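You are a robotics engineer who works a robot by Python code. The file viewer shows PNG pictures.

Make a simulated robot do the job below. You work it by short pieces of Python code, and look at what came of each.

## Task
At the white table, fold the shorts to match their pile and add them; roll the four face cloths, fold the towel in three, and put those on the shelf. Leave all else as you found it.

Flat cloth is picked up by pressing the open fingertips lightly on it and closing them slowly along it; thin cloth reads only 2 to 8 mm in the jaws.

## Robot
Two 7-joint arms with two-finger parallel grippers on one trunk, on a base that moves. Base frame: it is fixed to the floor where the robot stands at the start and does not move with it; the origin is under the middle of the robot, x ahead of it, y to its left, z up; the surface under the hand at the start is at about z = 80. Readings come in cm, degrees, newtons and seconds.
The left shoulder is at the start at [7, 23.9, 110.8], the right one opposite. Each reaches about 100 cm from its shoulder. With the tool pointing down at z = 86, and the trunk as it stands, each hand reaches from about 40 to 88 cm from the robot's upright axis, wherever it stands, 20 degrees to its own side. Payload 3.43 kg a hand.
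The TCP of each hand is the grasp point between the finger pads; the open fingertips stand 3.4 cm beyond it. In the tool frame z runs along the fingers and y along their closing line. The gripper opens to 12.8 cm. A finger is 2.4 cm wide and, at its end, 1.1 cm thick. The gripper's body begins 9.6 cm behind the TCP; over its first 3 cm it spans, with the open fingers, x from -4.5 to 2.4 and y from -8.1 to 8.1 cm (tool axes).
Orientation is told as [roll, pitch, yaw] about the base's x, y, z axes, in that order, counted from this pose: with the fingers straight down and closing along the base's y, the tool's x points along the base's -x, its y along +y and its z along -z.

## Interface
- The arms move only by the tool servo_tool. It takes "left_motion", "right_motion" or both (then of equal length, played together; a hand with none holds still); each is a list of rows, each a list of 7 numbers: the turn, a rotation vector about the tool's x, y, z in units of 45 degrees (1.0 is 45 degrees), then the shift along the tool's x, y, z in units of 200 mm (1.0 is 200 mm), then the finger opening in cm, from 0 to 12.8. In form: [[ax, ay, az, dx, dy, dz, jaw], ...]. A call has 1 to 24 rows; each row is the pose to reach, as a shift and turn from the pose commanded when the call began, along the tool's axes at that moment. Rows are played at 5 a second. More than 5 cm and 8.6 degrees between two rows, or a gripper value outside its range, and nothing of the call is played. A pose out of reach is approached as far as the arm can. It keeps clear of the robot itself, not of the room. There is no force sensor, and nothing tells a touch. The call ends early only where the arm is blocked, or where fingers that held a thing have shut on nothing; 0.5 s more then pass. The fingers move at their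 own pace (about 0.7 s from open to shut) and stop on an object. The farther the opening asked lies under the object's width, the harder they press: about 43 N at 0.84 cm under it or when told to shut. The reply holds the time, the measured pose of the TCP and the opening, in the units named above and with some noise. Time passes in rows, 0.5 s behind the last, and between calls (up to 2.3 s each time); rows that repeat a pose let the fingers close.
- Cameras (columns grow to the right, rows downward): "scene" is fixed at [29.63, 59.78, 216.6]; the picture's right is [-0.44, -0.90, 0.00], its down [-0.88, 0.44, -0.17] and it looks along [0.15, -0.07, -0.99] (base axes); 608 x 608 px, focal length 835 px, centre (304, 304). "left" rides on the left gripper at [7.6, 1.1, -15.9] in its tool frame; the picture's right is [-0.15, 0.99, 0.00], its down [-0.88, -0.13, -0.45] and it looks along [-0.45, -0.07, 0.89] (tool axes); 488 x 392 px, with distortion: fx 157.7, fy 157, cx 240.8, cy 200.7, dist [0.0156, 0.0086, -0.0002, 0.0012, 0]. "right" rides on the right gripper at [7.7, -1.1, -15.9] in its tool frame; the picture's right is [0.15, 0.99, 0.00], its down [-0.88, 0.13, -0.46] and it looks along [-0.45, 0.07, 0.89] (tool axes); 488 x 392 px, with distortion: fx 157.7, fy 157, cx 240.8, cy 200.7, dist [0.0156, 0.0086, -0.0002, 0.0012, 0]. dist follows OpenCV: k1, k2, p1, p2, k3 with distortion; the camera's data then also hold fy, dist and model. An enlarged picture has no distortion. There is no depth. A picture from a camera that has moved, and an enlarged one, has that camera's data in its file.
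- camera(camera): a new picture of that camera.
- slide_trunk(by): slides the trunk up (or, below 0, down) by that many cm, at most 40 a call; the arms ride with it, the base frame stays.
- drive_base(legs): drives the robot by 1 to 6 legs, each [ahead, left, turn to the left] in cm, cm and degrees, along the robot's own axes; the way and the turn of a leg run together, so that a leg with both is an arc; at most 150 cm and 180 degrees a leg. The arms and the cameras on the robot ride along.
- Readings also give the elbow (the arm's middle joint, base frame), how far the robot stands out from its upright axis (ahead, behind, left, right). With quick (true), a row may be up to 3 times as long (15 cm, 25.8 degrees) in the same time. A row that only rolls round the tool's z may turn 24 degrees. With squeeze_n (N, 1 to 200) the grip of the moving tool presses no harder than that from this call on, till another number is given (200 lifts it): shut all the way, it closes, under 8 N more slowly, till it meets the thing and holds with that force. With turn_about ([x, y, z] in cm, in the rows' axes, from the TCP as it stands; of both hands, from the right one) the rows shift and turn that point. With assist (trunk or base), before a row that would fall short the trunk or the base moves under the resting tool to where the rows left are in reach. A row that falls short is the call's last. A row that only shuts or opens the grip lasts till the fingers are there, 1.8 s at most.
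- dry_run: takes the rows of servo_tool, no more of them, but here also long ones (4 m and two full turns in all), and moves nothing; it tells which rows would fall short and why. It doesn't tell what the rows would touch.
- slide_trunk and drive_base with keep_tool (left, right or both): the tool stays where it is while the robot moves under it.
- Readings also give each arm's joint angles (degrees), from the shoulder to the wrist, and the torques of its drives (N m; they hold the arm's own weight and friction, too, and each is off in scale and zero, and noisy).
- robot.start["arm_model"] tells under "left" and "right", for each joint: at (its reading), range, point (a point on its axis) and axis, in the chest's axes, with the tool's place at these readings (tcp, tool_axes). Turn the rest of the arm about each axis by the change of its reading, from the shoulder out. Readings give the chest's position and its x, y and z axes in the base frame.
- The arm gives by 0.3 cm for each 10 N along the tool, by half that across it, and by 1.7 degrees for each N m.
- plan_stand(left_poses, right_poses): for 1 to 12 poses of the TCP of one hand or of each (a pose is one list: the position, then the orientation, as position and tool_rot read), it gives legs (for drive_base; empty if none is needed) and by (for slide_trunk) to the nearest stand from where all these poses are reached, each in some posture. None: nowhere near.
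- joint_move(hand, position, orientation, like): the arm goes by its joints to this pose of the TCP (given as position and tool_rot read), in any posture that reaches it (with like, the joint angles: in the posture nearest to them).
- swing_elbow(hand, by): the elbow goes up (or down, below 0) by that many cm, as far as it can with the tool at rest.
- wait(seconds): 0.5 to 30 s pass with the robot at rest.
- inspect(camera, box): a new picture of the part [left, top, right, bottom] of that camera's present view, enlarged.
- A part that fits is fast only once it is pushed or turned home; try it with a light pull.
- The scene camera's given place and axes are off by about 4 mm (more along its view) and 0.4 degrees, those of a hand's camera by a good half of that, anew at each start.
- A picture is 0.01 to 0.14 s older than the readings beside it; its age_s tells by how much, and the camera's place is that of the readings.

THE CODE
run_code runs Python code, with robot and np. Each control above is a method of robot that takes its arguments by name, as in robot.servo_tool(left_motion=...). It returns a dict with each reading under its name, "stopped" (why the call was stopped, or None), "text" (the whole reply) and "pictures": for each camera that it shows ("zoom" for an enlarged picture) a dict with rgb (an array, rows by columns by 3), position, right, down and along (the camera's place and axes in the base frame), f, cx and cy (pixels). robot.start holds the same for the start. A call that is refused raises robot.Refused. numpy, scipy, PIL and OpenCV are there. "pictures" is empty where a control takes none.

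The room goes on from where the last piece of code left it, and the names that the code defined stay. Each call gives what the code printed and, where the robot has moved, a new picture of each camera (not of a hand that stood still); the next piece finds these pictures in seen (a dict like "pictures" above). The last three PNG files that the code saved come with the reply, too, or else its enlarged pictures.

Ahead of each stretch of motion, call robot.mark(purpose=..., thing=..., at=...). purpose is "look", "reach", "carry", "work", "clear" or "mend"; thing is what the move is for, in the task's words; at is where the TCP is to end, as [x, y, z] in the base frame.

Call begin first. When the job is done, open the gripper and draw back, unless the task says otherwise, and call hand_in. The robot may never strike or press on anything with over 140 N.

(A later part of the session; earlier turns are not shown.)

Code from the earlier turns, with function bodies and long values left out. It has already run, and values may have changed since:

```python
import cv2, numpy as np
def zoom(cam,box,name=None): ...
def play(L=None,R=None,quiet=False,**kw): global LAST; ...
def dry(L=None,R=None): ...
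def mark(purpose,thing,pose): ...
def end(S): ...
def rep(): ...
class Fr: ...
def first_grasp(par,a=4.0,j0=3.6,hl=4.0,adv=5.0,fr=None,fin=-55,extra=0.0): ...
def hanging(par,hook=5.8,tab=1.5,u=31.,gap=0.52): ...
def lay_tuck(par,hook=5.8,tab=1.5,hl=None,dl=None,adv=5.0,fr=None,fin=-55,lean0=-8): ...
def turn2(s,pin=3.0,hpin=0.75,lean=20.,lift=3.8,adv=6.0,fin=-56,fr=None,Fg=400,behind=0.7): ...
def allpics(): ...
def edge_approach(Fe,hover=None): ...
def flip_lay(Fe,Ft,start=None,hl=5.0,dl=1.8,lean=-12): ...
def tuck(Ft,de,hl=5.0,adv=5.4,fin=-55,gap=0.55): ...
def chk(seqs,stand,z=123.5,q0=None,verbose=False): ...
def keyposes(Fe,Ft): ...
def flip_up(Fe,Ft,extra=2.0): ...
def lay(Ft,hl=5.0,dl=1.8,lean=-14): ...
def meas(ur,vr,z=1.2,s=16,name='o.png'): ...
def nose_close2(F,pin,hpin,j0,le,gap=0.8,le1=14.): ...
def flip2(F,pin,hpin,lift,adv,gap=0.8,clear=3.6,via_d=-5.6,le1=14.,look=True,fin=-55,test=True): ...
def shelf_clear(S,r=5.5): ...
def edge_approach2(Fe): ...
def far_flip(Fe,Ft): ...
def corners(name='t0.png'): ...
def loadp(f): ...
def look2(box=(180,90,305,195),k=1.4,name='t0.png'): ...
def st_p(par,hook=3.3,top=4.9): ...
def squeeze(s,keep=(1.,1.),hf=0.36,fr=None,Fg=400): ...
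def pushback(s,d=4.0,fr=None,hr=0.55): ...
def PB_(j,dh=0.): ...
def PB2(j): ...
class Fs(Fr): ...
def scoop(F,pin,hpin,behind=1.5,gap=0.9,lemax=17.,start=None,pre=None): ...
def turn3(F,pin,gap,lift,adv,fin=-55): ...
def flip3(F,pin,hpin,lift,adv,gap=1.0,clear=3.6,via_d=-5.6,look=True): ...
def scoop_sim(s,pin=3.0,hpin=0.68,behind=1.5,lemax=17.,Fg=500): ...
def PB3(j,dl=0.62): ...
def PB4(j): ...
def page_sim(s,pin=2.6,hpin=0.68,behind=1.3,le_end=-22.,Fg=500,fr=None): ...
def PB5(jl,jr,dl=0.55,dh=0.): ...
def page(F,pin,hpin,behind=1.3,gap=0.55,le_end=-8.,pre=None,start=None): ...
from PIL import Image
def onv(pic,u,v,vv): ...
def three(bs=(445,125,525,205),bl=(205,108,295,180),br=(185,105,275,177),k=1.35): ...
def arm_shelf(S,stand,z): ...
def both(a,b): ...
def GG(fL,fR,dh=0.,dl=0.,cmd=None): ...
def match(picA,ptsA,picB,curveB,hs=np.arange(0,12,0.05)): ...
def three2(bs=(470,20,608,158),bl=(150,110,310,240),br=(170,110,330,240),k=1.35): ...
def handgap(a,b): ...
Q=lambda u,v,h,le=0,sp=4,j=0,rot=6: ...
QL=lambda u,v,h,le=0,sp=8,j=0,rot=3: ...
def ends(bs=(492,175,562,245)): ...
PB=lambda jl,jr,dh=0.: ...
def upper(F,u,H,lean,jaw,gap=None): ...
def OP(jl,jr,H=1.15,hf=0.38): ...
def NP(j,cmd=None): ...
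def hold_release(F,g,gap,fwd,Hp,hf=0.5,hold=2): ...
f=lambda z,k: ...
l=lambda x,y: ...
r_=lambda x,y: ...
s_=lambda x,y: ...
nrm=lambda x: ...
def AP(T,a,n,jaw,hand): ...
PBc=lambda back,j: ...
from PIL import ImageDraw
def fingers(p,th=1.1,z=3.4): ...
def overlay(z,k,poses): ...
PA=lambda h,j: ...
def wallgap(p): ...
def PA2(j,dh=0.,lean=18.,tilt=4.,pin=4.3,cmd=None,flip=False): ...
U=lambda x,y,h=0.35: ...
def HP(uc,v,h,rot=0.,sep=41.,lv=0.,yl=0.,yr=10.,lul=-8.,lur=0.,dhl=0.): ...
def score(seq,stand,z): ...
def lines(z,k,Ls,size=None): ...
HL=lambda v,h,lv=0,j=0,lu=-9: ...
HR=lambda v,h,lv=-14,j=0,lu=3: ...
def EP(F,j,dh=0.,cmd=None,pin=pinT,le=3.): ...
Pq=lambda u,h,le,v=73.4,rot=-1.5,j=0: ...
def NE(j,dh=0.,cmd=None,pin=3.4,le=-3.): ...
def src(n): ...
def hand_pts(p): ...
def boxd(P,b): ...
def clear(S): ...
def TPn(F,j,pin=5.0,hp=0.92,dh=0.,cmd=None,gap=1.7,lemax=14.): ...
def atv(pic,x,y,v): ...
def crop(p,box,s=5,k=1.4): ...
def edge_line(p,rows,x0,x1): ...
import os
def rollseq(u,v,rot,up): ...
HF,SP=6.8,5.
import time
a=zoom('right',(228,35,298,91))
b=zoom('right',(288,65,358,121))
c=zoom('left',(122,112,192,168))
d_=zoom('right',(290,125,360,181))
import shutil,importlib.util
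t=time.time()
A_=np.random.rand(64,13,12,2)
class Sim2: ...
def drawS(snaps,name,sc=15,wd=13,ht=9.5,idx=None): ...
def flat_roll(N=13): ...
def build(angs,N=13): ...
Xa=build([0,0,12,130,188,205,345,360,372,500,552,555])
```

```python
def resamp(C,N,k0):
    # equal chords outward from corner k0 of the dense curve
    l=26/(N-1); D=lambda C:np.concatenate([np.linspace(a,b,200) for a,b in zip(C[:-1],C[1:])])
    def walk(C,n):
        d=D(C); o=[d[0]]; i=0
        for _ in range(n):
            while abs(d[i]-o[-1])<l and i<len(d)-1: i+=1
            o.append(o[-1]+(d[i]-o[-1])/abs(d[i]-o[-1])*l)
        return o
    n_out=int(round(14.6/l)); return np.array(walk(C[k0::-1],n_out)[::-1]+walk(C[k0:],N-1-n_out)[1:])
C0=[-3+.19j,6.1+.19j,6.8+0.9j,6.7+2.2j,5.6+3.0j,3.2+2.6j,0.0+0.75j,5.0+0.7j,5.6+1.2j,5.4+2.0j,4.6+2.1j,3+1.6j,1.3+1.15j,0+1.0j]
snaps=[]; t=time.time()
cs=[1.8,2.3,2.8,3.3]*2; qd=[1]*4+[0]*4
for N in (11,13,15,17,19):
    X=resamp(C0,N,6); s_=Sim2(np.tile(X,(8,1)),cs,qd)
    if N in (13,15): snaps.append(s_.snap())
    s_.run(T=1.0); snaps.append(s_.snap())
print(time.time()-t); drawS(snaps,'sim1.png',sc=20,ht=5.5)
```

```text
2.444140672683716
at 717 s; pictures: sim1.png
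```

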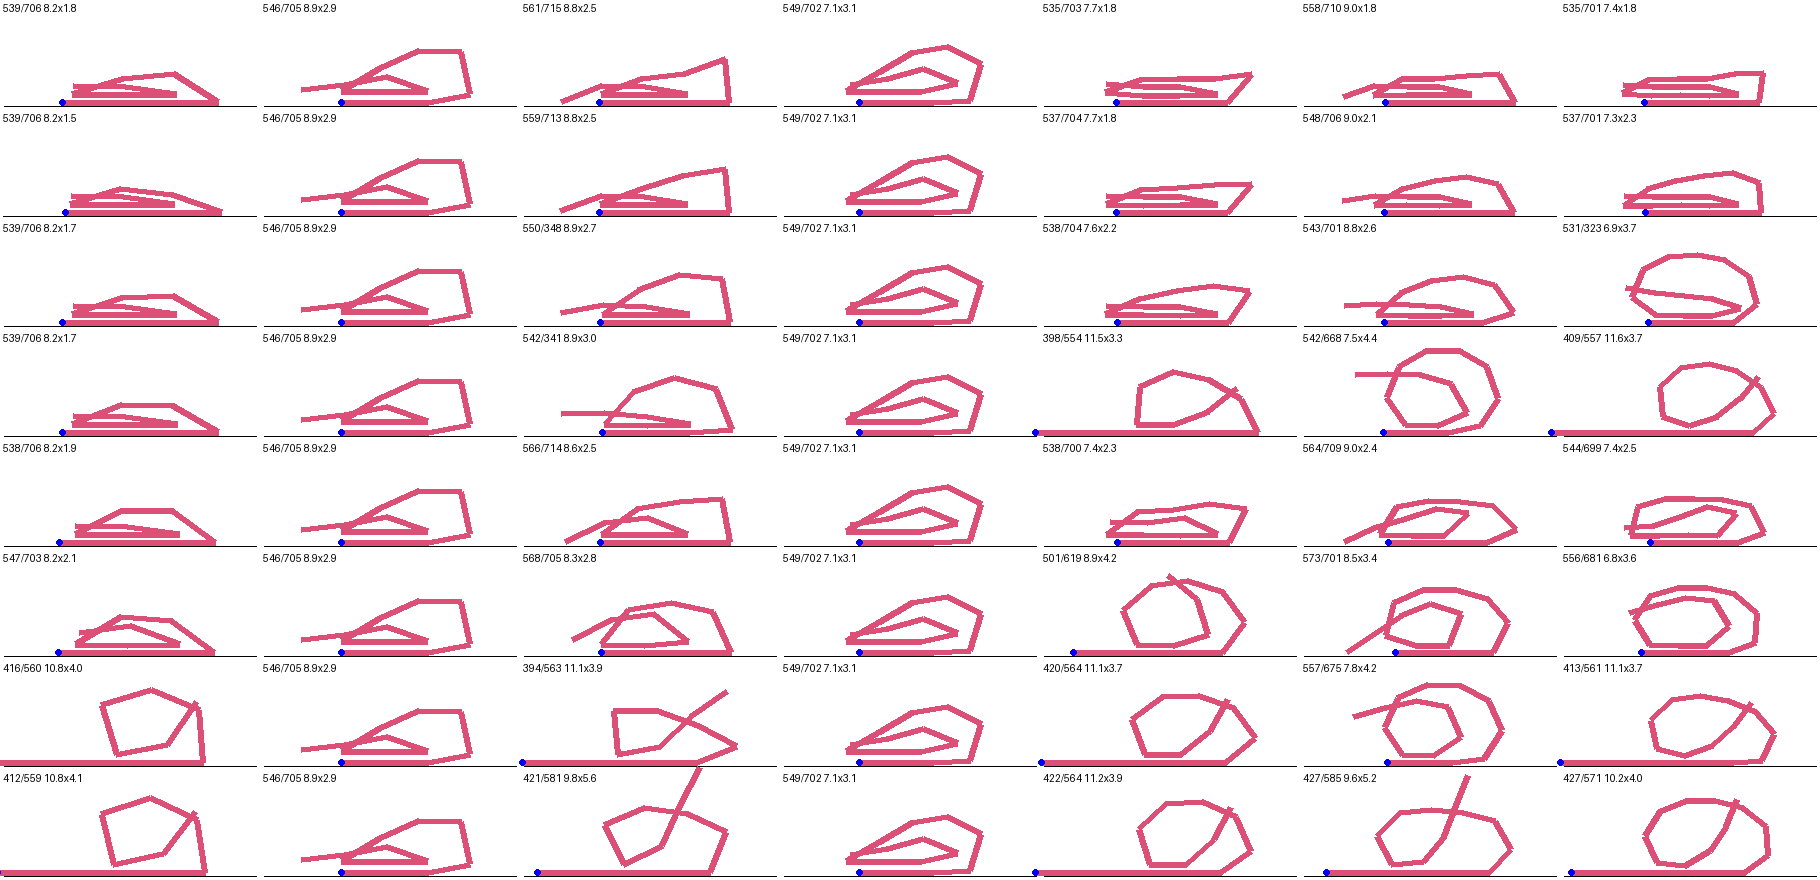

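```python
def from_nose(outer,inner,nose,N):
    l=26/(N-1); a=nose+np.cumsum(l*np.exp(1j*np.radians(outer))); b=nose+np.cumsum(l*np.exp(1j*np.radians(inner))); return np.r_[a[::-1],nose,b]
X14=from_nose([32,20,5,-38,-118,182,180,180],[0,0,0,166,182],0.0+0.75j,14)
X13=from_nose([30,15,-5,-72,186,180,180],[0,0,0,168,183],0.0+0.75j,13)
print(np.round(X14,2),np.round(X13,2))
snaps=[]
cs=[1.6,2.0,2.4,2.8,1.4,1.7,2.0,2.3]; qd=[1]*4+[0]*4
for X in (X13,X14):
    X=X+1j*(0.19-X.imag.min()); s_=Sim2(np.tile(X,(8,1)),cs,qd); snaps.append(s_.snap()); s_.run(T=1.2); snaps.append(s_.snap())
drawS(snaps,'sim1.png',sc=22,ht=5.0)
```

```text
[0.21-0.4j  2.21-0.4j  4.21-0.4j  6.2 -0.33j 7.14+1.44j 5.57+2.67j
 3.58+2.49j 1.7 +1.81j 0.  +0.75j 2.  +0.75j 4.  +0.75j 6.  +0.75j
 4.06+1.23j 2.06+1.16j] [0.31-0.08j 2.48-0.08j 4.64-0.08j 6.8 +0.14j 6.13+2.21j 3.97+2.39j
 1.88+1.83j 0.  +0.75j 2.17+0.75j 4.33+0.75j 6.5 +0.75j 4.38+1.2j
 2.22+1.09j]
at 717 s; pictures: sim1.png
```

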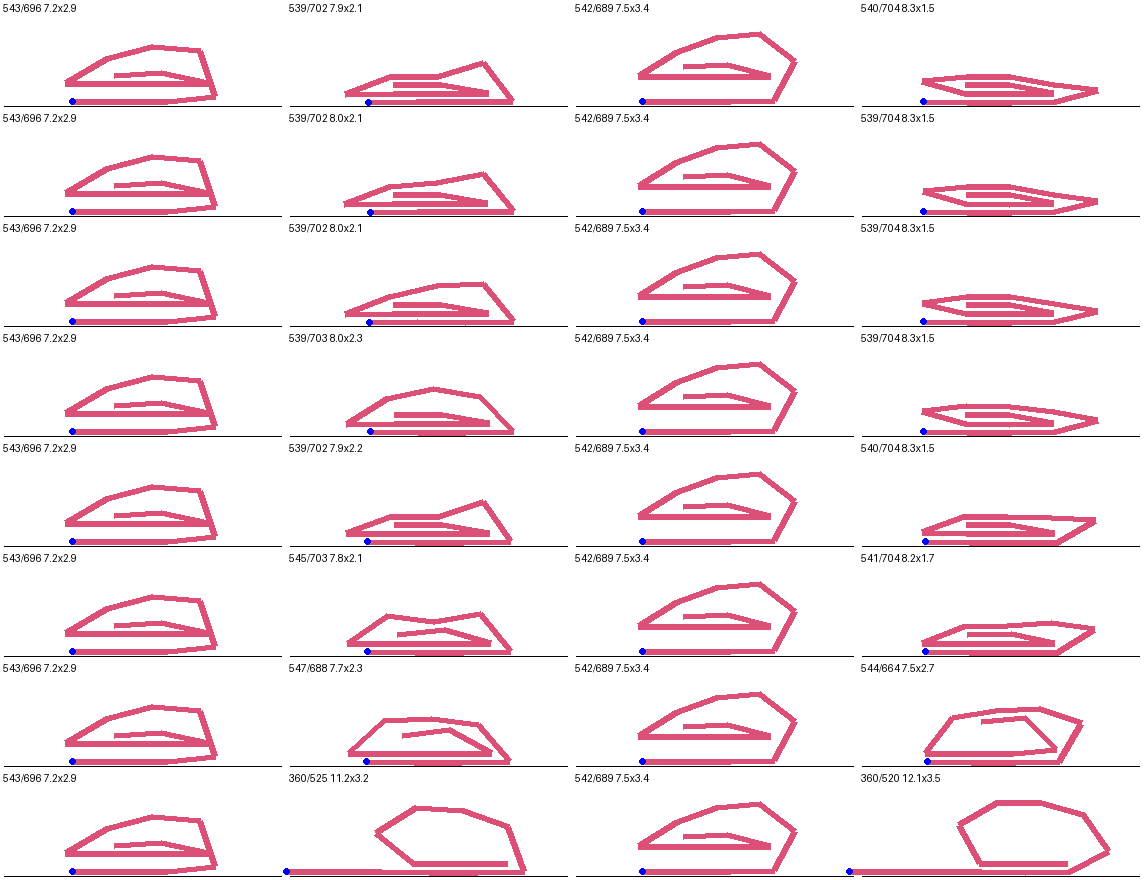

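```python
def _step(s,H=None,Hv=None):
    x,v=s.x,s.v; g=981.; k=2.0e5; F=-1j*g*s.m-s.m*v*12.
    e=np.diff(x); le=np.abs(e); u=e/le; dv=np.diff(v)
    fs=(1.2e6*(le-s.l)+150*(dv*u.conj()).real)*u; F[:,:-1]+=fs; F[:,1:]-=fs
    th=np.angle(u[:,1:]*u[:,:-1].conj()); kb=g*s.c**3/s.l**2
    M=kb*(s.quad*np.sin(th)+(1-s.quad)*th)
    fa=-M*1j*u[:,:-1]/le[:,:-1]; fb=-M*1j*u[:,1:]/le[:,1:]
    F[:,:-2]+=fa; F[:,2:]+=fb; F[:,1:-1]-=fa+fb
    B,N=s.B,s.N; xf,vf,ef,dvf=x.ravel(),v.ravel(),e.ravel(),dv.ravel()
    if s.it%12==0:
        p=x[:,s.I]; a=x[:,s.J]; ee=e[:,s.J]; t=np.clip(((p-a)/ee).real,0,1); near=np.abs(p-a-t*ee)<0.75; s.tc[~near]=0
        s.ab,s.ap=np.nonzero(near); s.ai=s.ab*N+s.I[s.ap]; s.aj=s.ab*N+s.J[s.ap]; s.ae=s.ab*(N-1)+s.J[s.ap]
    def add(idx,f_): F.ravel()[:]+=np.bincount(idx,f_.real,B*N)+1j*np.bincount(idx,f_.imag,B*N)
    p=xf[s.ai]; a=xf[s.aj]; ee=ef[s.ae]; t=np.clip(((p-a)/ee).real,0,1); d=p-a-t*ee; dd=np.abs(d)+1e-9; pen=2*s.r-dd
    n=d/dd; vr=(vf[s.ai]-vf[s.aj]-t*dvf[s.ae])*n.conj(); fn=np.maximum(k*pen-40*vr.real,0)*(pen>0)
    st=s.tc[s.ab,s.ap]; ft=s.fr(st,vr.imag,fn,s.mc[s.ab,0],k*0.5); s.tc[s.ab,s.ap]=st
    f_=(fn+1j*ft)*n; add(np.r_[s.ai,s.aj,s.aj+1],np.r_[f_,-f_*(1-t),-f_*t])
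    pen=s.r-x.imag; fn=np.maximum(2*k*pen-150*v.imag,0)*(pen>0); F+=1j*fn+s.fr(s.tt,v.real,fn,s.mt,k)
    if s.wall is not None:
        pen=x.real+s.r-np.reshape(s.wall,(-1,1)); fn=np.maximum(2*k*pen+150*v.real,0)*(pen>0); F+=-fn+1j*s.fr(s.tw,v.imag,fn,s.mt,k)
    if H is not None:
        Ff=[]
        for i in (0,1):
            o,nn=H[i]; ov,om=Hv[i]; cx=(-0.55,0.55)[i]
            if s.it%12==0:
                z=(x@s.W.T-o)*nn.conj(); near=np.abs(z-np.clip(z.real,cx-0.4,cx+0.4)-1j*np.clip(z.imag,0.15,9))<0.8; s.tf[i][~near]=0
                b,p_=np.nonzero(near); j=np.minimum(p_//4,N-2); s.fa[i]=(b,p_,b*N+j,p_/4-j)
            b,p_,j,t=s.fa[i]; q=xf[j]*(1-t)+xf[j+1]*t; qv=vf[j]*(1-t)+vf[j+1]*t; ob,nb=o[b,0],nn[b,0]; z=(q-ob)*nb.conj()
            d=z-np.clip(z.real,cx-0.4,cx+0.4)-1j*np.clip(z.imag,0.15,9); dd=np.abs(d)+1e-9; pen=0.15+s.r-dd; n=d/dd*nb
            vr=(qv-ov[b,0]-1j*om[b,0]*(q-ob))*n.conj(); fn=np.maximum(k*0.7*pen-30*vr.real,0)*(pen>0)
            st=s.tf[i][b,p_]; ft=s.fr(st,vr.imag,fn,s.mp[b,0],k*0.5); s.tf[i][b,p_]=st
            f_=(fn+1j*ft)*n; add(np.r_[j,j+1],np.r_[f_*(1-t),f_*t]); Ff.append(np.bincount(b,(f_*nb.conj()).real,B))
        s.grip=np.minimum(Ff[0],-Ff[1])
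    s.v=v+F/s.m*s.dt; s.x=x+s.v*s.dt; s.it+=1
def _run(s,keys=None,T=0.4,Fmax=5e4):
    s.it=0; s.fa=[None,None]
    if keys is None:
        for _ in range(int(T/s.dt)): s.step()
        s.K=None; return s
    keys=[np.array(np.broadcast_to(np.array(k_,float),(s.B,4))) for k_ in keys]
    if getattr(s,'K',None) is None: s.K=keys[0].copy(); s.grip=np.zeros(s.B); s.Kc=keys[0]; keys=keys[1:]
    for b in keys:
        n=int(T/s.dt/2); a=s.Kc; H=s.hand(s.K)
        for j in range(n):
            K=a+(b-a)*(j+1)/n; gp=s.K[:,3]; dg=np.clip(K[:,3]-gp,-0.012,0.03); dg=np.where(dg<0,dg*np.clip(1-s.grip/Fmax,0,1),dg); K[:,3]=gp+dg
            H1=s.hand(K); Hv=[((H1[i][0]-H[i][0])/(2*s.dt),np.angle(H1[i][1]/H[i][1])/(2*s.dt)) for i in (0,1)]; H=H1; s.K=K
            s.step(H,Hv); s.step(H,Hv)
        s.Kc=b
    return s
Sim2.step=_step; Sim2.run=_run
POP=[(2.4,1,0.4,0.8,1.1),(2.9,1,0.3,0.6,1.4),(1.7,0,0.4,0.8,1.1),(1.95,0,0.5,0.9,0.9)]
def fresh(X,rep_=1,pop=POP):
    P=np.array(pop); X=X+1j*(0.19-X.imag.min()); s0=Sim2(np.tile(X,(len(P),1)),*P.T); s0.run(T=1.0)
    x=s0.x-s0.x.real.min(1,keepdims=True)+0.19; return Sim2(np.tile(x,(rep_,1)),*np.tile(P,(rep_,1)).T)
def kf(x,y,le,g): return np.stack(np.broadcast_arrays(x,y,le,g),-1)
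t=time.time(); rows=[]
for X in (X13,X14):
    s_=fresh(X); sn=[s_.snap()]
    s_.run([(-0.3,0.1,0,9),(0.6,0.1,0,6.5)],0.3); sn.append(s_.snap())
    s_.run([(1.4,0.1,0,5)],0.3); sn.append(s_.snap())
    s_.run([(2.2,0.1,0,3.5)],0.3); sn.append(s_.snap())
    s_.run([(2.6,0.1,0,0)],0.4); sn.append(s_.snap())
    s_.run([(2.6,6,-55,0)],0.5); sn.append(s_.snap())
    s_.wall=11.
    s_.run([(7.4,1.0,-55,0)],0.5); sn.append(s_.snap())
    s_.run([(7.2,1.0,-55,4.2),(3,2,-55,5)],0.4); s_.run(T=0.4); sn.append(s_.snap()); rows.append(sn)
def merge(rows,name,**k):
    ims=[]
    for i,sn in enumerate(rows): drawS(sn,'/tmp/_m%d.bmp'%i,**k); ims.append(np.array(Image.open('/tmp/_m%d.bmp'%i)))
    Image.fromarray(np.vstack(ims)).save(name)
merge(rows,'sim2.png',sc=16,ht=10); print(time.time()-t)
```

```text
5.305910110473633
at 717 s; pictures: sim2.png
```

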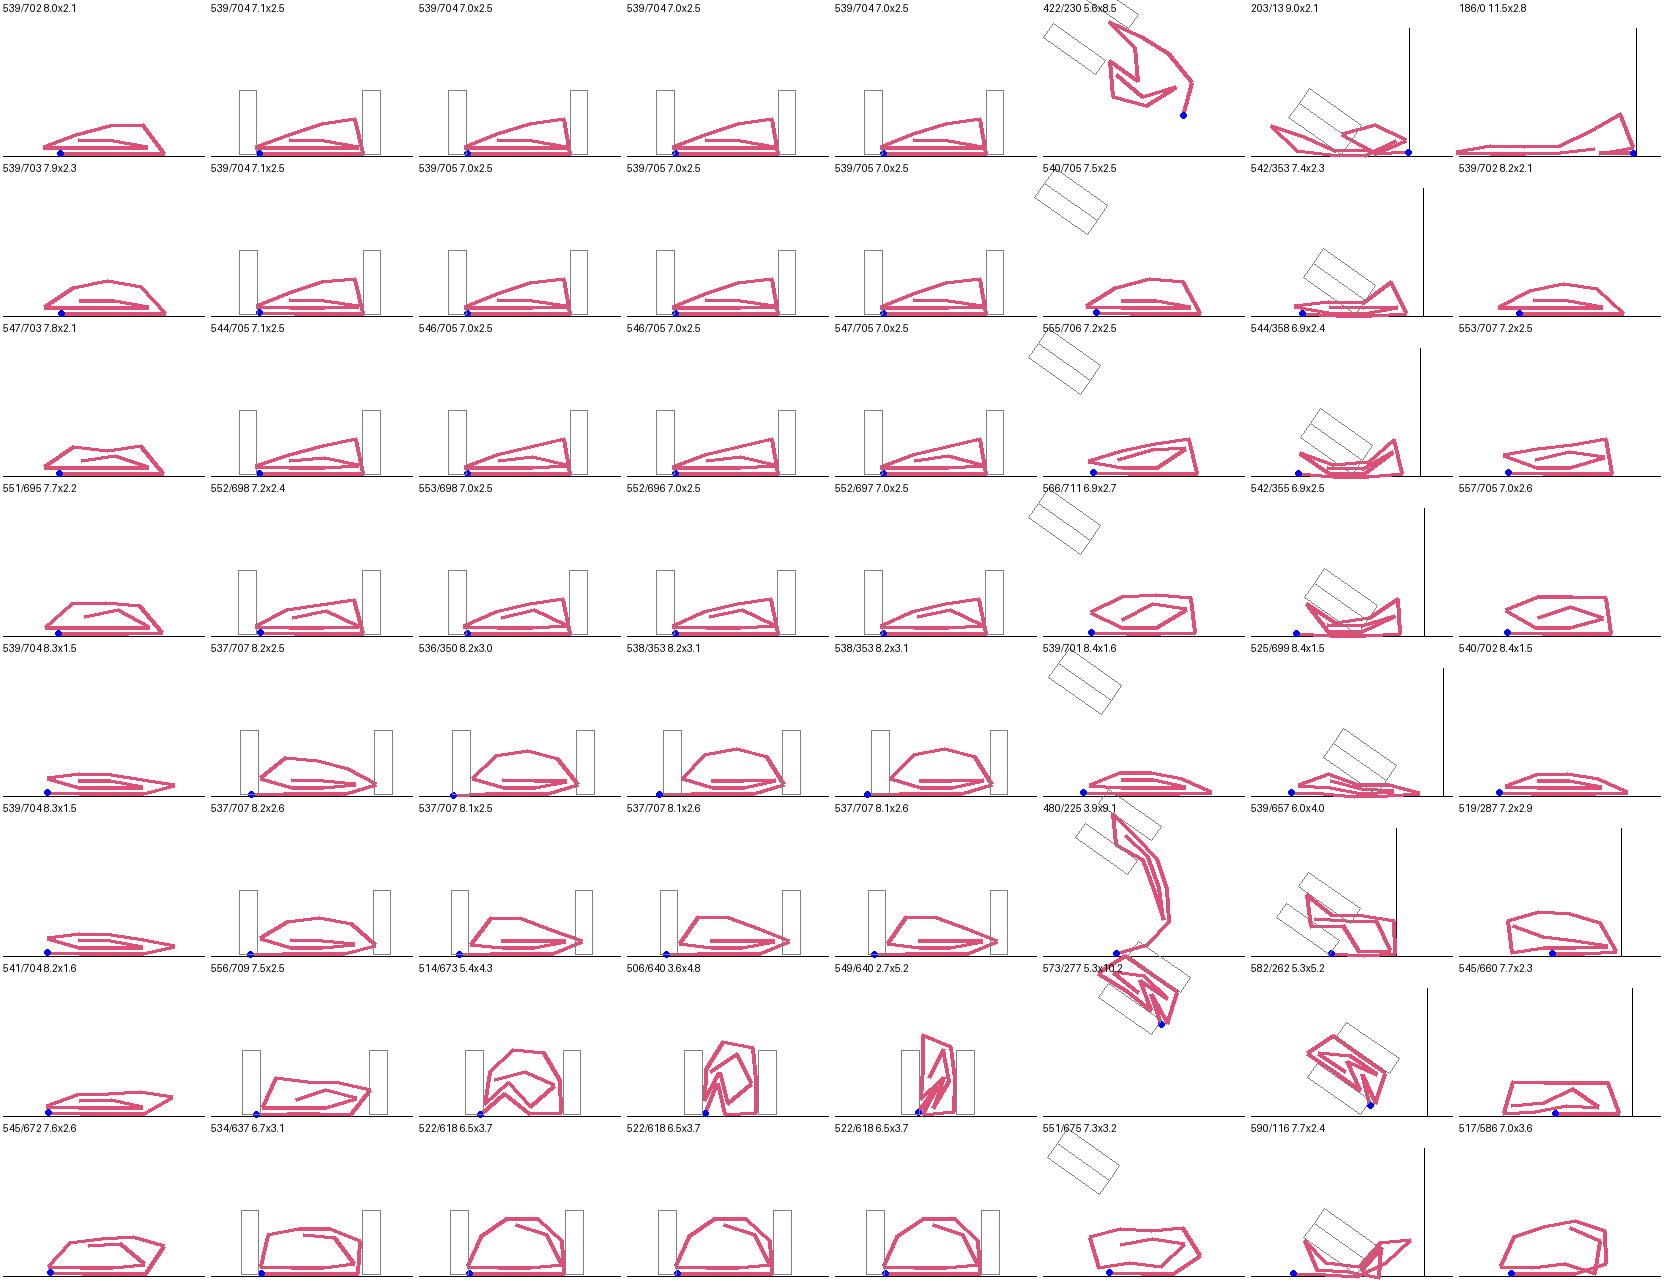

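```python
def _step(s,H=None,Hv=None):
    x,v=s.x,s.v; g=981.; k=8.0e5; F=-1j*g*s.m-s.m*v*12.
    e=np.diff(x); le=np.abs(e); u=e/le; dv=np.diff(v)
    ax=3e6*(le-s.l); fs=(ax+300*(dv*u.conj()).real)*u; F[:,:-1]+=fs; F[:,1:]-=fs
    th=np.angle(u[:,1:]*u[:,:-1].conj()); kb=g*s.c**3/s.l**2
    M=kb*(s.quad*np.sin(th)+(1-s.quad)*th)+s.eps*np.clip(-np.maximum(ax[:,1:],ax[:,:-1]),0,6e4)
    fa=-M*1j*u[:,:-1]/le[:,:-1]; fb=-M*1j*u[:,1:]/le[:,1:]
    F[:,:-2]+=fa; F[:,2:]+=fb; F[:,1:-1]-=fa+fb
    B,N=s.B,s.N; xf,vf,ef,dvf=x.ravel(),v.ravel(),e.ravel(),dv.ravel()
    if s.it%20==0:
        p=x[:,s.I]; a=x[:,s.J]; ee=e[:,s.J]; t=np.clip(((p-a)/ee).real,0,1); near=np.abs(p-a-t*ee)<0.7; s.tc[~near]=0
        s.ab,s.ap=np.nonzero(near); s.ai=s.ab*N+s.I[s.ap]; s.aj=s.ab*N+s.J[s.ap]; s.ae=s.ab*(N-1)+s.J[s.ap]
    def add(idx,f_): F.ravel()[:]+=np.bincount(idx,f_.real,B*N)+1j*np.bincount(idx,f_.imag,B*N)
    p=xf[s.ai]; a=xf[s.aj]; ee=ef[s.ae]; t=np.clip(((p-a)/ee).real,0,1); d=p-a-t*ee; dd=np.abs(d)+1e-9; pen=2*s.r-dd
    n=d/dd; vr=(vf[s.ai]-vf[s.aj]-t*dvf[s.ae])*n.conj(); fn=np.maximum(k*pen-80*vr.real,0)*(pen>0)
    st=s.tc[s.ab,s.ap]; ft=s.fr(st,vr.imag,fn,s.mc[s.ab,0],k*0.4); s.tc[s.ab,s.ap]=st
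    f_=(fn+1j*ft)*n; add(np.r_[s.ai,s.aj,s.aj+1],np.r_[f_,-f_*(1-t),-f_*t])
    pen=s.r-x.imag; fn=np.maximum(3*k*pen-300*v.imag,0)*(pen>0); F+=1j*fn+s.fr(s.tt,v.real,fn,s.mt,k)
    if s.wall is not None:
        pen=x.real+s.r-np.reshape(s.wall,(-1,1)); fn=np.maximum(3*k*pen+300*v.real,0)*(pen>0); F+=-fn+1j*s.fr(s.tw,v.imag,fn,s.mt,k)
    if H is not None:
        Ff=[]
        for i in (0,1):
            o,nn=H[i]; ov,om=Hv[i]; cx=(-0.55,0.55)[i]
            if s.it%20==0:
                z=(x@s.W.T-o)*nn.conj(); near=np.abs(z-np.clip(z.real,cx-0.3,cx+0.3)-1j*np.clip(z.imag,0.25,9))<0.8; s.tf[i][~near]=0
                b,p_=np.nonzero(near); j=np.minimum(p_//4,N-2); s.fa[i]=(b,p_,b*N+j,p_/4-j)
            b,p_,j,t=s.fa[i]; q=xf[j]*(1-t)+xf[j+1]*t; qv=vf[j]*(1-t)+vf[j+1]*t; ob,nb=o[b,0],nn[b,0]; z=(q-ob)*nb.conj()
            d=z-np.clip(z.real,cx-0.3,cx+0.3)-1j*np.clip(z.imag,0.25,9); dd=np.abs(d)+1e-9; pen=0.25+s.r-dd; n=d/dd*nb
            vr=(qv-ov[b,0]-1j*om[b,0]*(q-ob))*n.conj(); fn=np.maximum(k*pen-60*vr.real,0)*(pen>0)
            st=s.tf[i][b,p_]; ft=s.fr(st,vr.imag,fn,s.mp[b,0],k*0.5); s.tf[i][b,p_]=st
            f_=(fn+1j*ft)*n; add(np.r_[j,j+1],np.r_[f_*(1-t),f_*t]); Ff.append(np.bincount(b,(f_*nb.conj()).real,B))
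        s.grip=np.minimum(Ff[0],-Ff[1])
    s.v=v+F/s.m*s.dt; s.x=x+s.v*s.dt; s.it+=1
Sim2.step=_step
_init0=Sim2.__init__ if not hasattr(Sim2,'_i0') else Sim2._i0
Sim2._i0=_init0
def _init(s,*a,**k):
    Sim2._i0(s,*a,**k); s.dt=2.4e-4; s.eps=np.random.uniform(-0.3,0.3,(s.B,s.N-2))
Sim2.__init__=_init
Sim2.run.__defaults__=(None,0.4,1.0e5)
np.random.seed(0); t=time.time(); rows=[]
for X in (X13,X14):
    s_=fresh(X); sn=[s_.snap()]
    s_.run([(-0.3,0.0,0,9),(0.6,0.0,0,6.5)],0.3); sn.append(s_.snap())
    s_.run([(1.4,0.0,0,5)],0.3); sn.append(s_.snap())
    s_.run([(2.2,0.0,0,3.5)],0.3); sn.append(s_.snap())
    s_.run([(2.6,0.0,0,0)],0.4); sn.append(s_.snap())
    s_.run([(2.6,4,-55,0)],0.5); sn.append(s_.snap())
    s_.wall=11.
    s_.run([(8.4,1.0,-55,0)],0.5); sn.append(s_.snap())
    s_.run([(7.8,1.0,-55,4.2),(3,2,-55,5)],0.4); s_.run(T=0.4); sn.append(s_.snap()); rows.append(sn)
merge(rows,'sim2.png',sc=16,ht=10); print(time.time()-t)
```

```text
9.54662275314331
at 717 s; pictures: sim2.png
```

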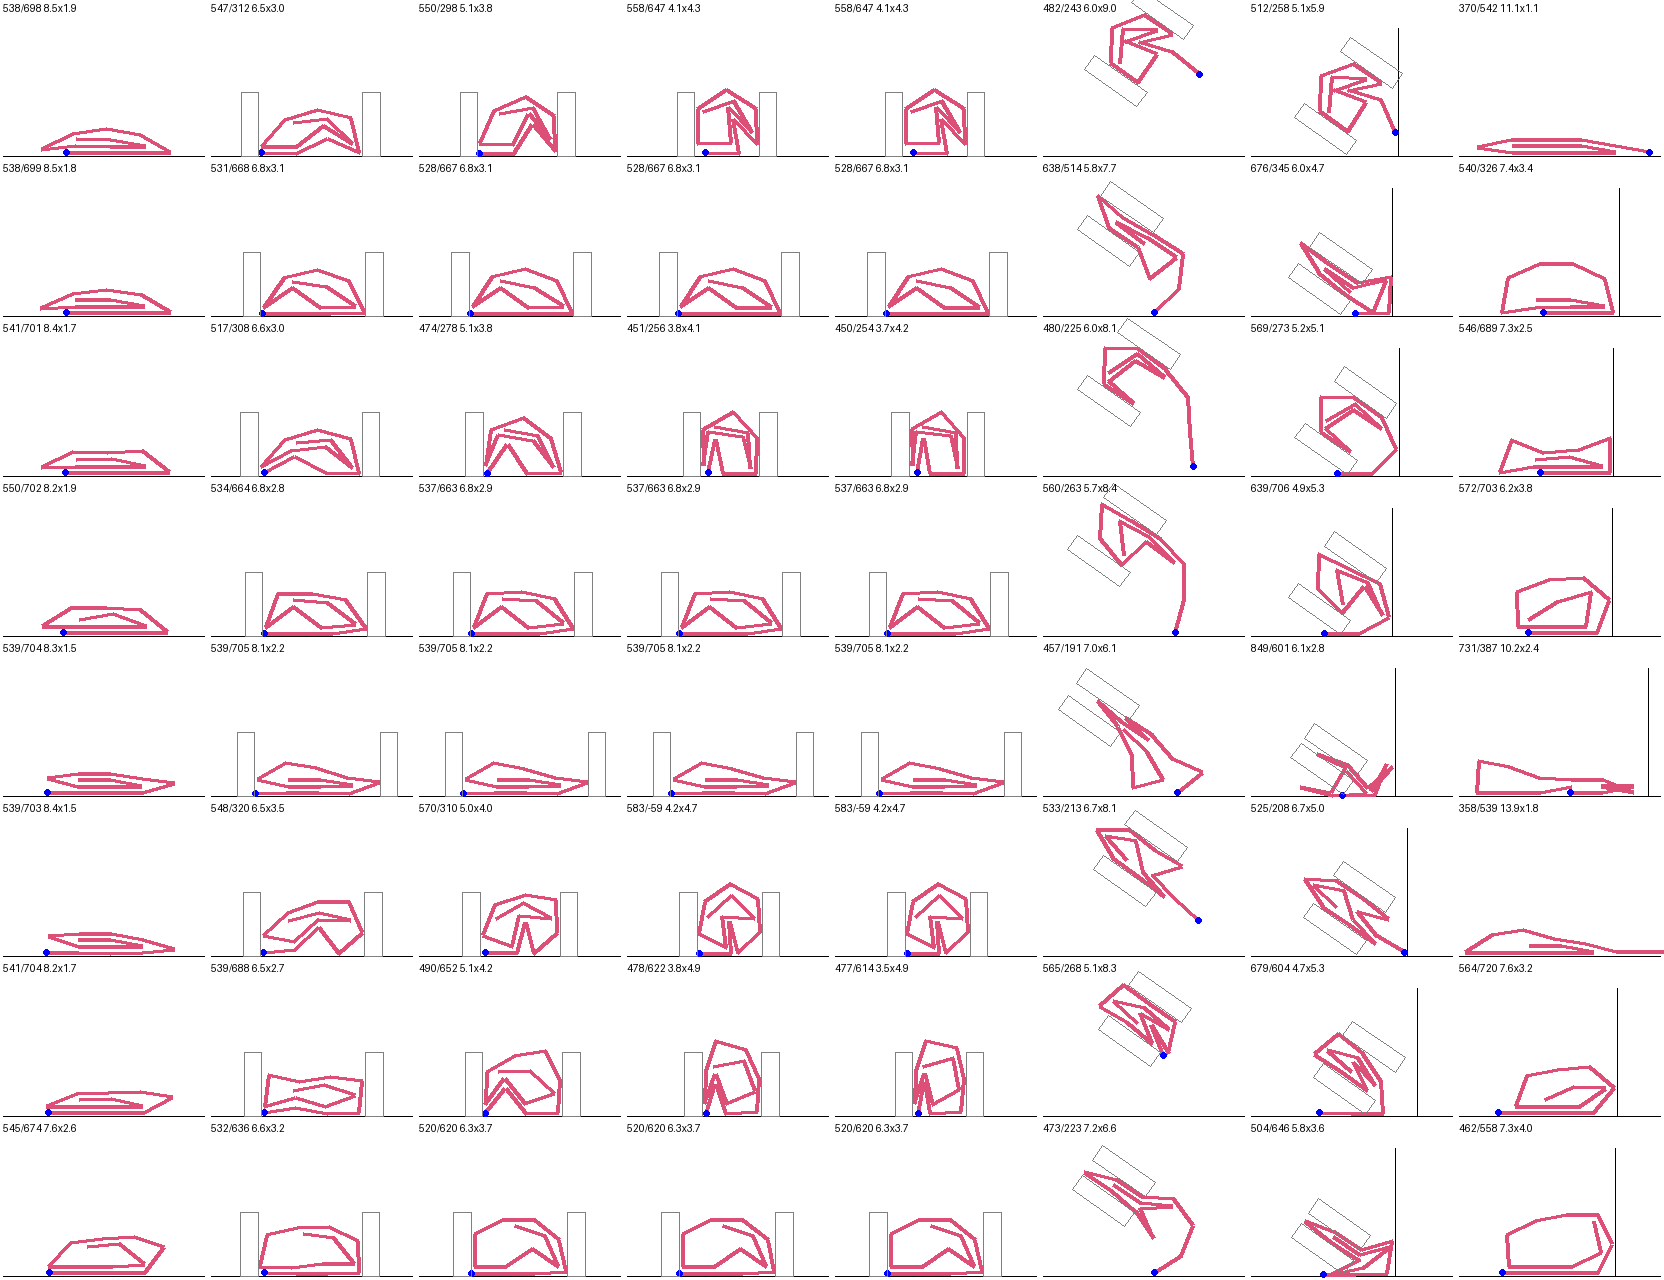

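```python
def scoop2(s,xf,hp,xr=8.9,lemax=17.,T=0.16):
    j0=xr-xf; LE=lambda j:min(lemax,np.degrees(np.arcsin((hp+0.0)/(j+1.0))))
    s.run([(xf,hp+1.8,LE(j0),j0),(xf,hp,LE(j0),j0)],0.2); sn=[s.snap()]
    s.run([(xf,hp,LE(j),j) for j in np.linspace(j0,1.6,5)[1:]]+[(xf,hp,lemax,0)],T); sn.append(s.snap()); return sn
np.random.seed(1); t=time.time(); rows=[]
for X in (X13,X14):
    s_=fresh(X); sn=[s_.snap()]+scoop2(s_,2.9,1.35)
    s_.run([(2.9,4,0,0),(2.9,7,-25,0)],0.3); s_.run([(2.9,7,-25,0)],0.2); sn.append(s_.snap())
    s_.wall=16.
    s_.run([(3.5,5.0,-25,0),(7,3.6,-25,0)],0.3); sn.append(s_.snap())
    s_.run([(8.5,2.4,-42,0),(9.5,1.1,-55,0)],0.3); sn.append(s_.snap())
    s_.run([(12.6,1.1,-55,0)],0.4); sn.append(s_.snap())
    s_.run([(12.4,1.1,-55,3.0),(7,1.6,-50,4.5)],0.4); s_.run(T=0.4); sn.append(s_.snap()); rows.append(sn)
merge(rows,'sim2.png',sc=16,ht=11); print(time.time()-t)
```

```text
11.87169623374939
at 717 s; pictures: sim2.png
```

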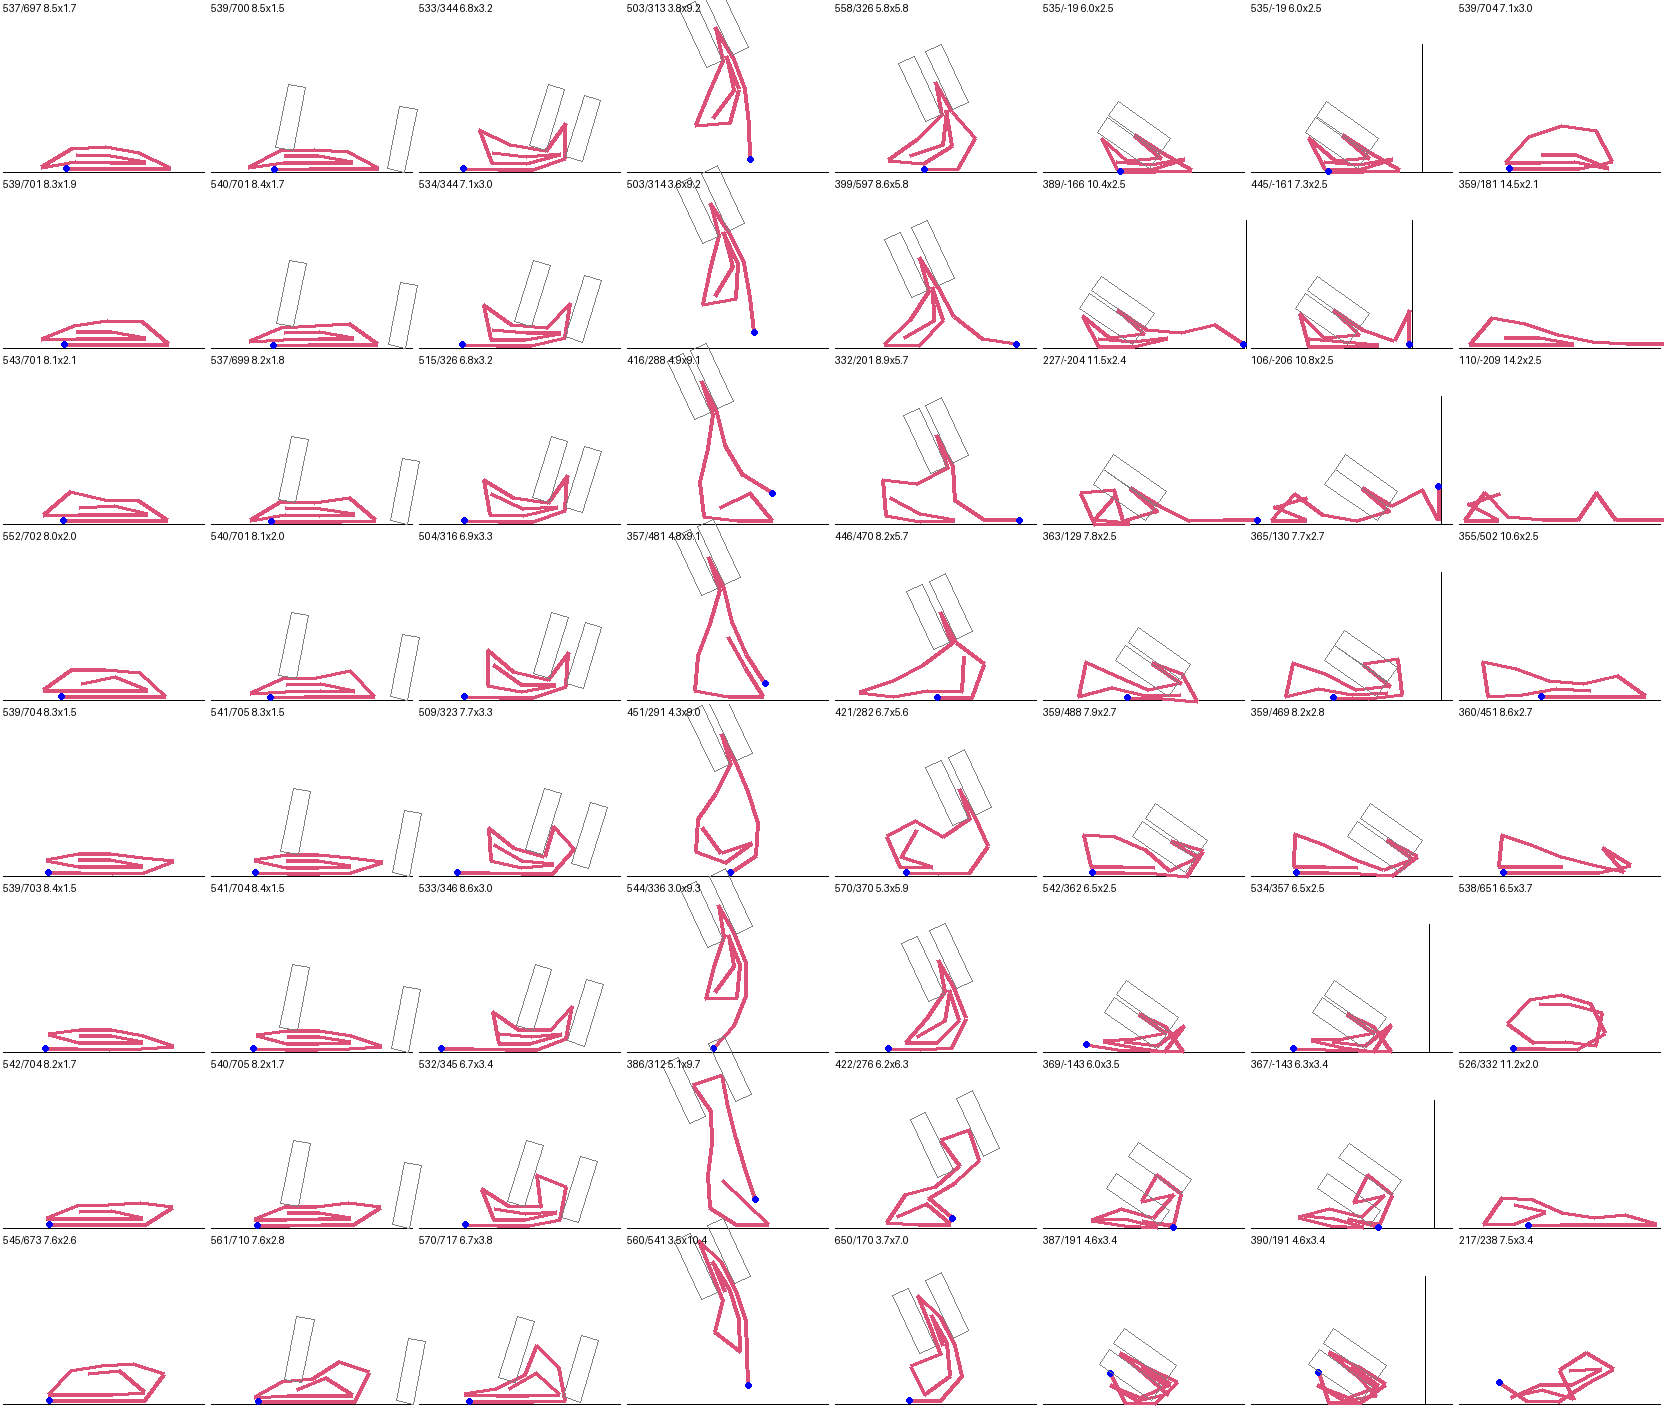

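```python
np.random.seed(2); t=time.time(); rows=[]
for X in (X13,X14):
    s_=fresh(X); sn=[s_.snap()]+scoop2(s_,3.1,1.12,lemax=12)
    s_.run([(2.9,4,0,0),(2.9,7,-20,0)],0.3); s_.run([(2.9,7,-20,0)],0.2); sn.append(s_.snap())
    s_.wall=16.
    s_.run([(3.5,5.5,-20,0),(7,4.2,-20,0)],0.3); sn.append(s_.snap())
    s_.run([(7.0,3.4,-42,0),(5.2,1.1,-55,0)],0.3); sn.append(s_.snap())
    s_.run([(11.6,1.1,-55,0)],0.5); sn.append(s_.snap())
    s_.run([(11.4,1.1,-55,3.0),(6,1.6,-50,4.5)],0.4); s_.run(T=0.4); sn.append(s_.snap()); rows.append(sn)
merge(rows,'sim2.png',sc=16,ht=11); print(time.time()-t)
```

```text
11.46060585975647
at 717 s; pictures: sim2.png
```

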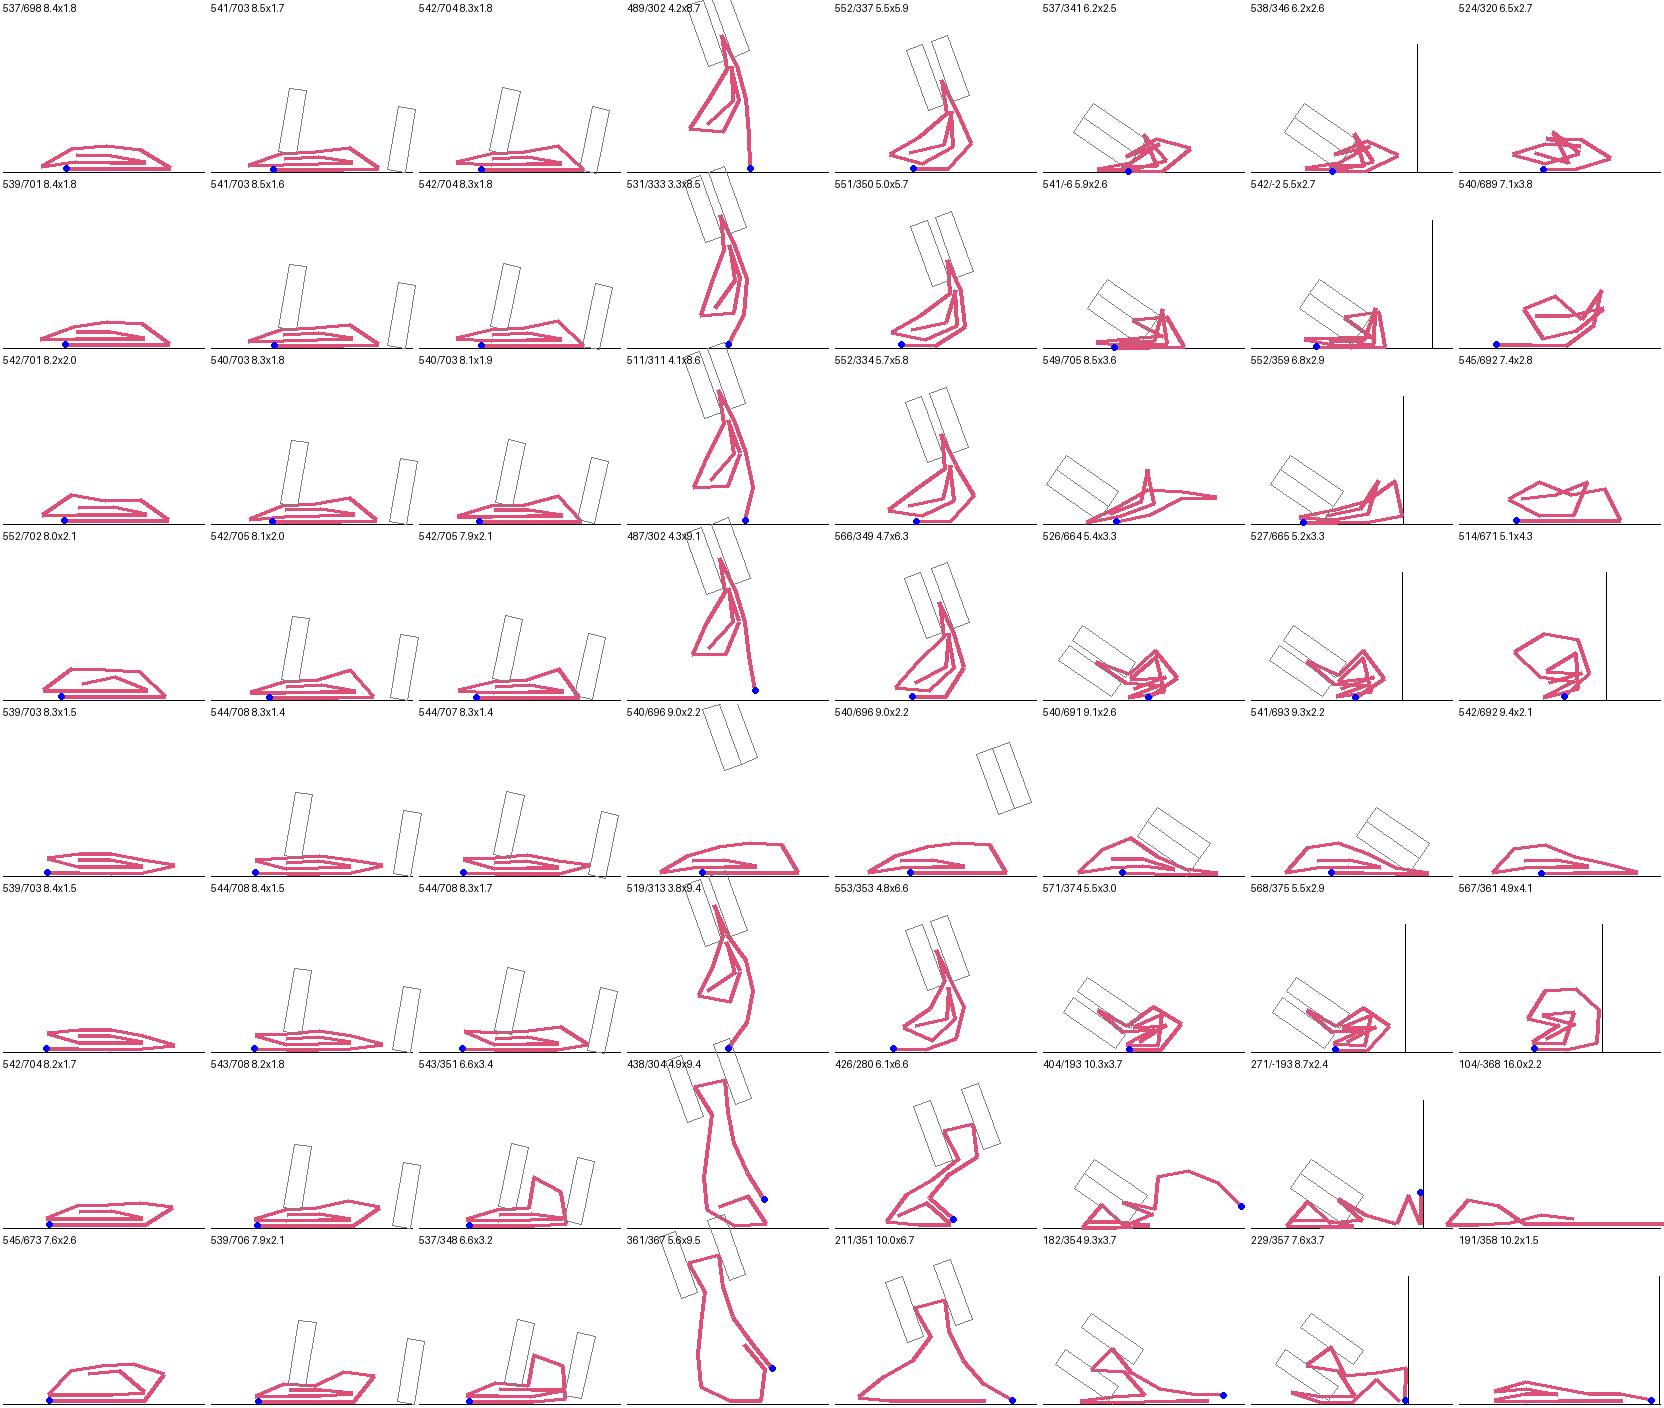

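```python
Fk=Fs(49.8,-13.9,0.3,HF,SP)
S=scoop(Fk,4.9,1.1,behind=1.5,gap=1.3,lemax=15.,pre=[Fk.F(-4.9,4.5,6,6.4)])
print(len(S[0]),handgap(*end(S)),shelf_clear(S)); d=dry(*S); assert 'short' not in d['text']
mark('reach','pink face cloth',end(S)[0]); play(*S,squeeze_n=30); rep()
def ends2(bl=(200,105,290,190),br=(195,105,285,190),k=1.35,name='t1.png'):
    a=zoom('left',bl); b=zoom('right',br)
    Image.fromarray(np.hstack([np.array(f(a,k)),np.array(f(b,k))])).save(name); return a,b
a,b=ends2()
```

```text
21 6.9 10.9
every row is in reach
left [46.82, 4.25, 84.37] [-15.0, -5.0, -74.6] gap 1.62 err [ 0.16 -0.1   0.17] 0.2 q [67.0, 38.8, -89.4, 100.3, 85.4, -82.0, -28.1] elb [28.1, 30.7, 114.4]
right [50.19, -9.38, 84.34] [14.9, -5.0, 102.5] gap 1.55 err [0.09 0.04 0.14] 0.3 q [76.7, 11.0, -103.8, 87.2, 93.4, -71.6, -14.9] elb [54.8, -42.3, 117.6]
t 721.4 base [0.95, -25.48, 13.8] chest [1.42, -25.27, 128.14] stopped None
tips [array([45.62, -7.27,  1.1 ]), array([ 45.67, -20.69,   1.07])] gaps 1.62 1.55
at 721 s; pictures: scene, right, left, t1.png
```

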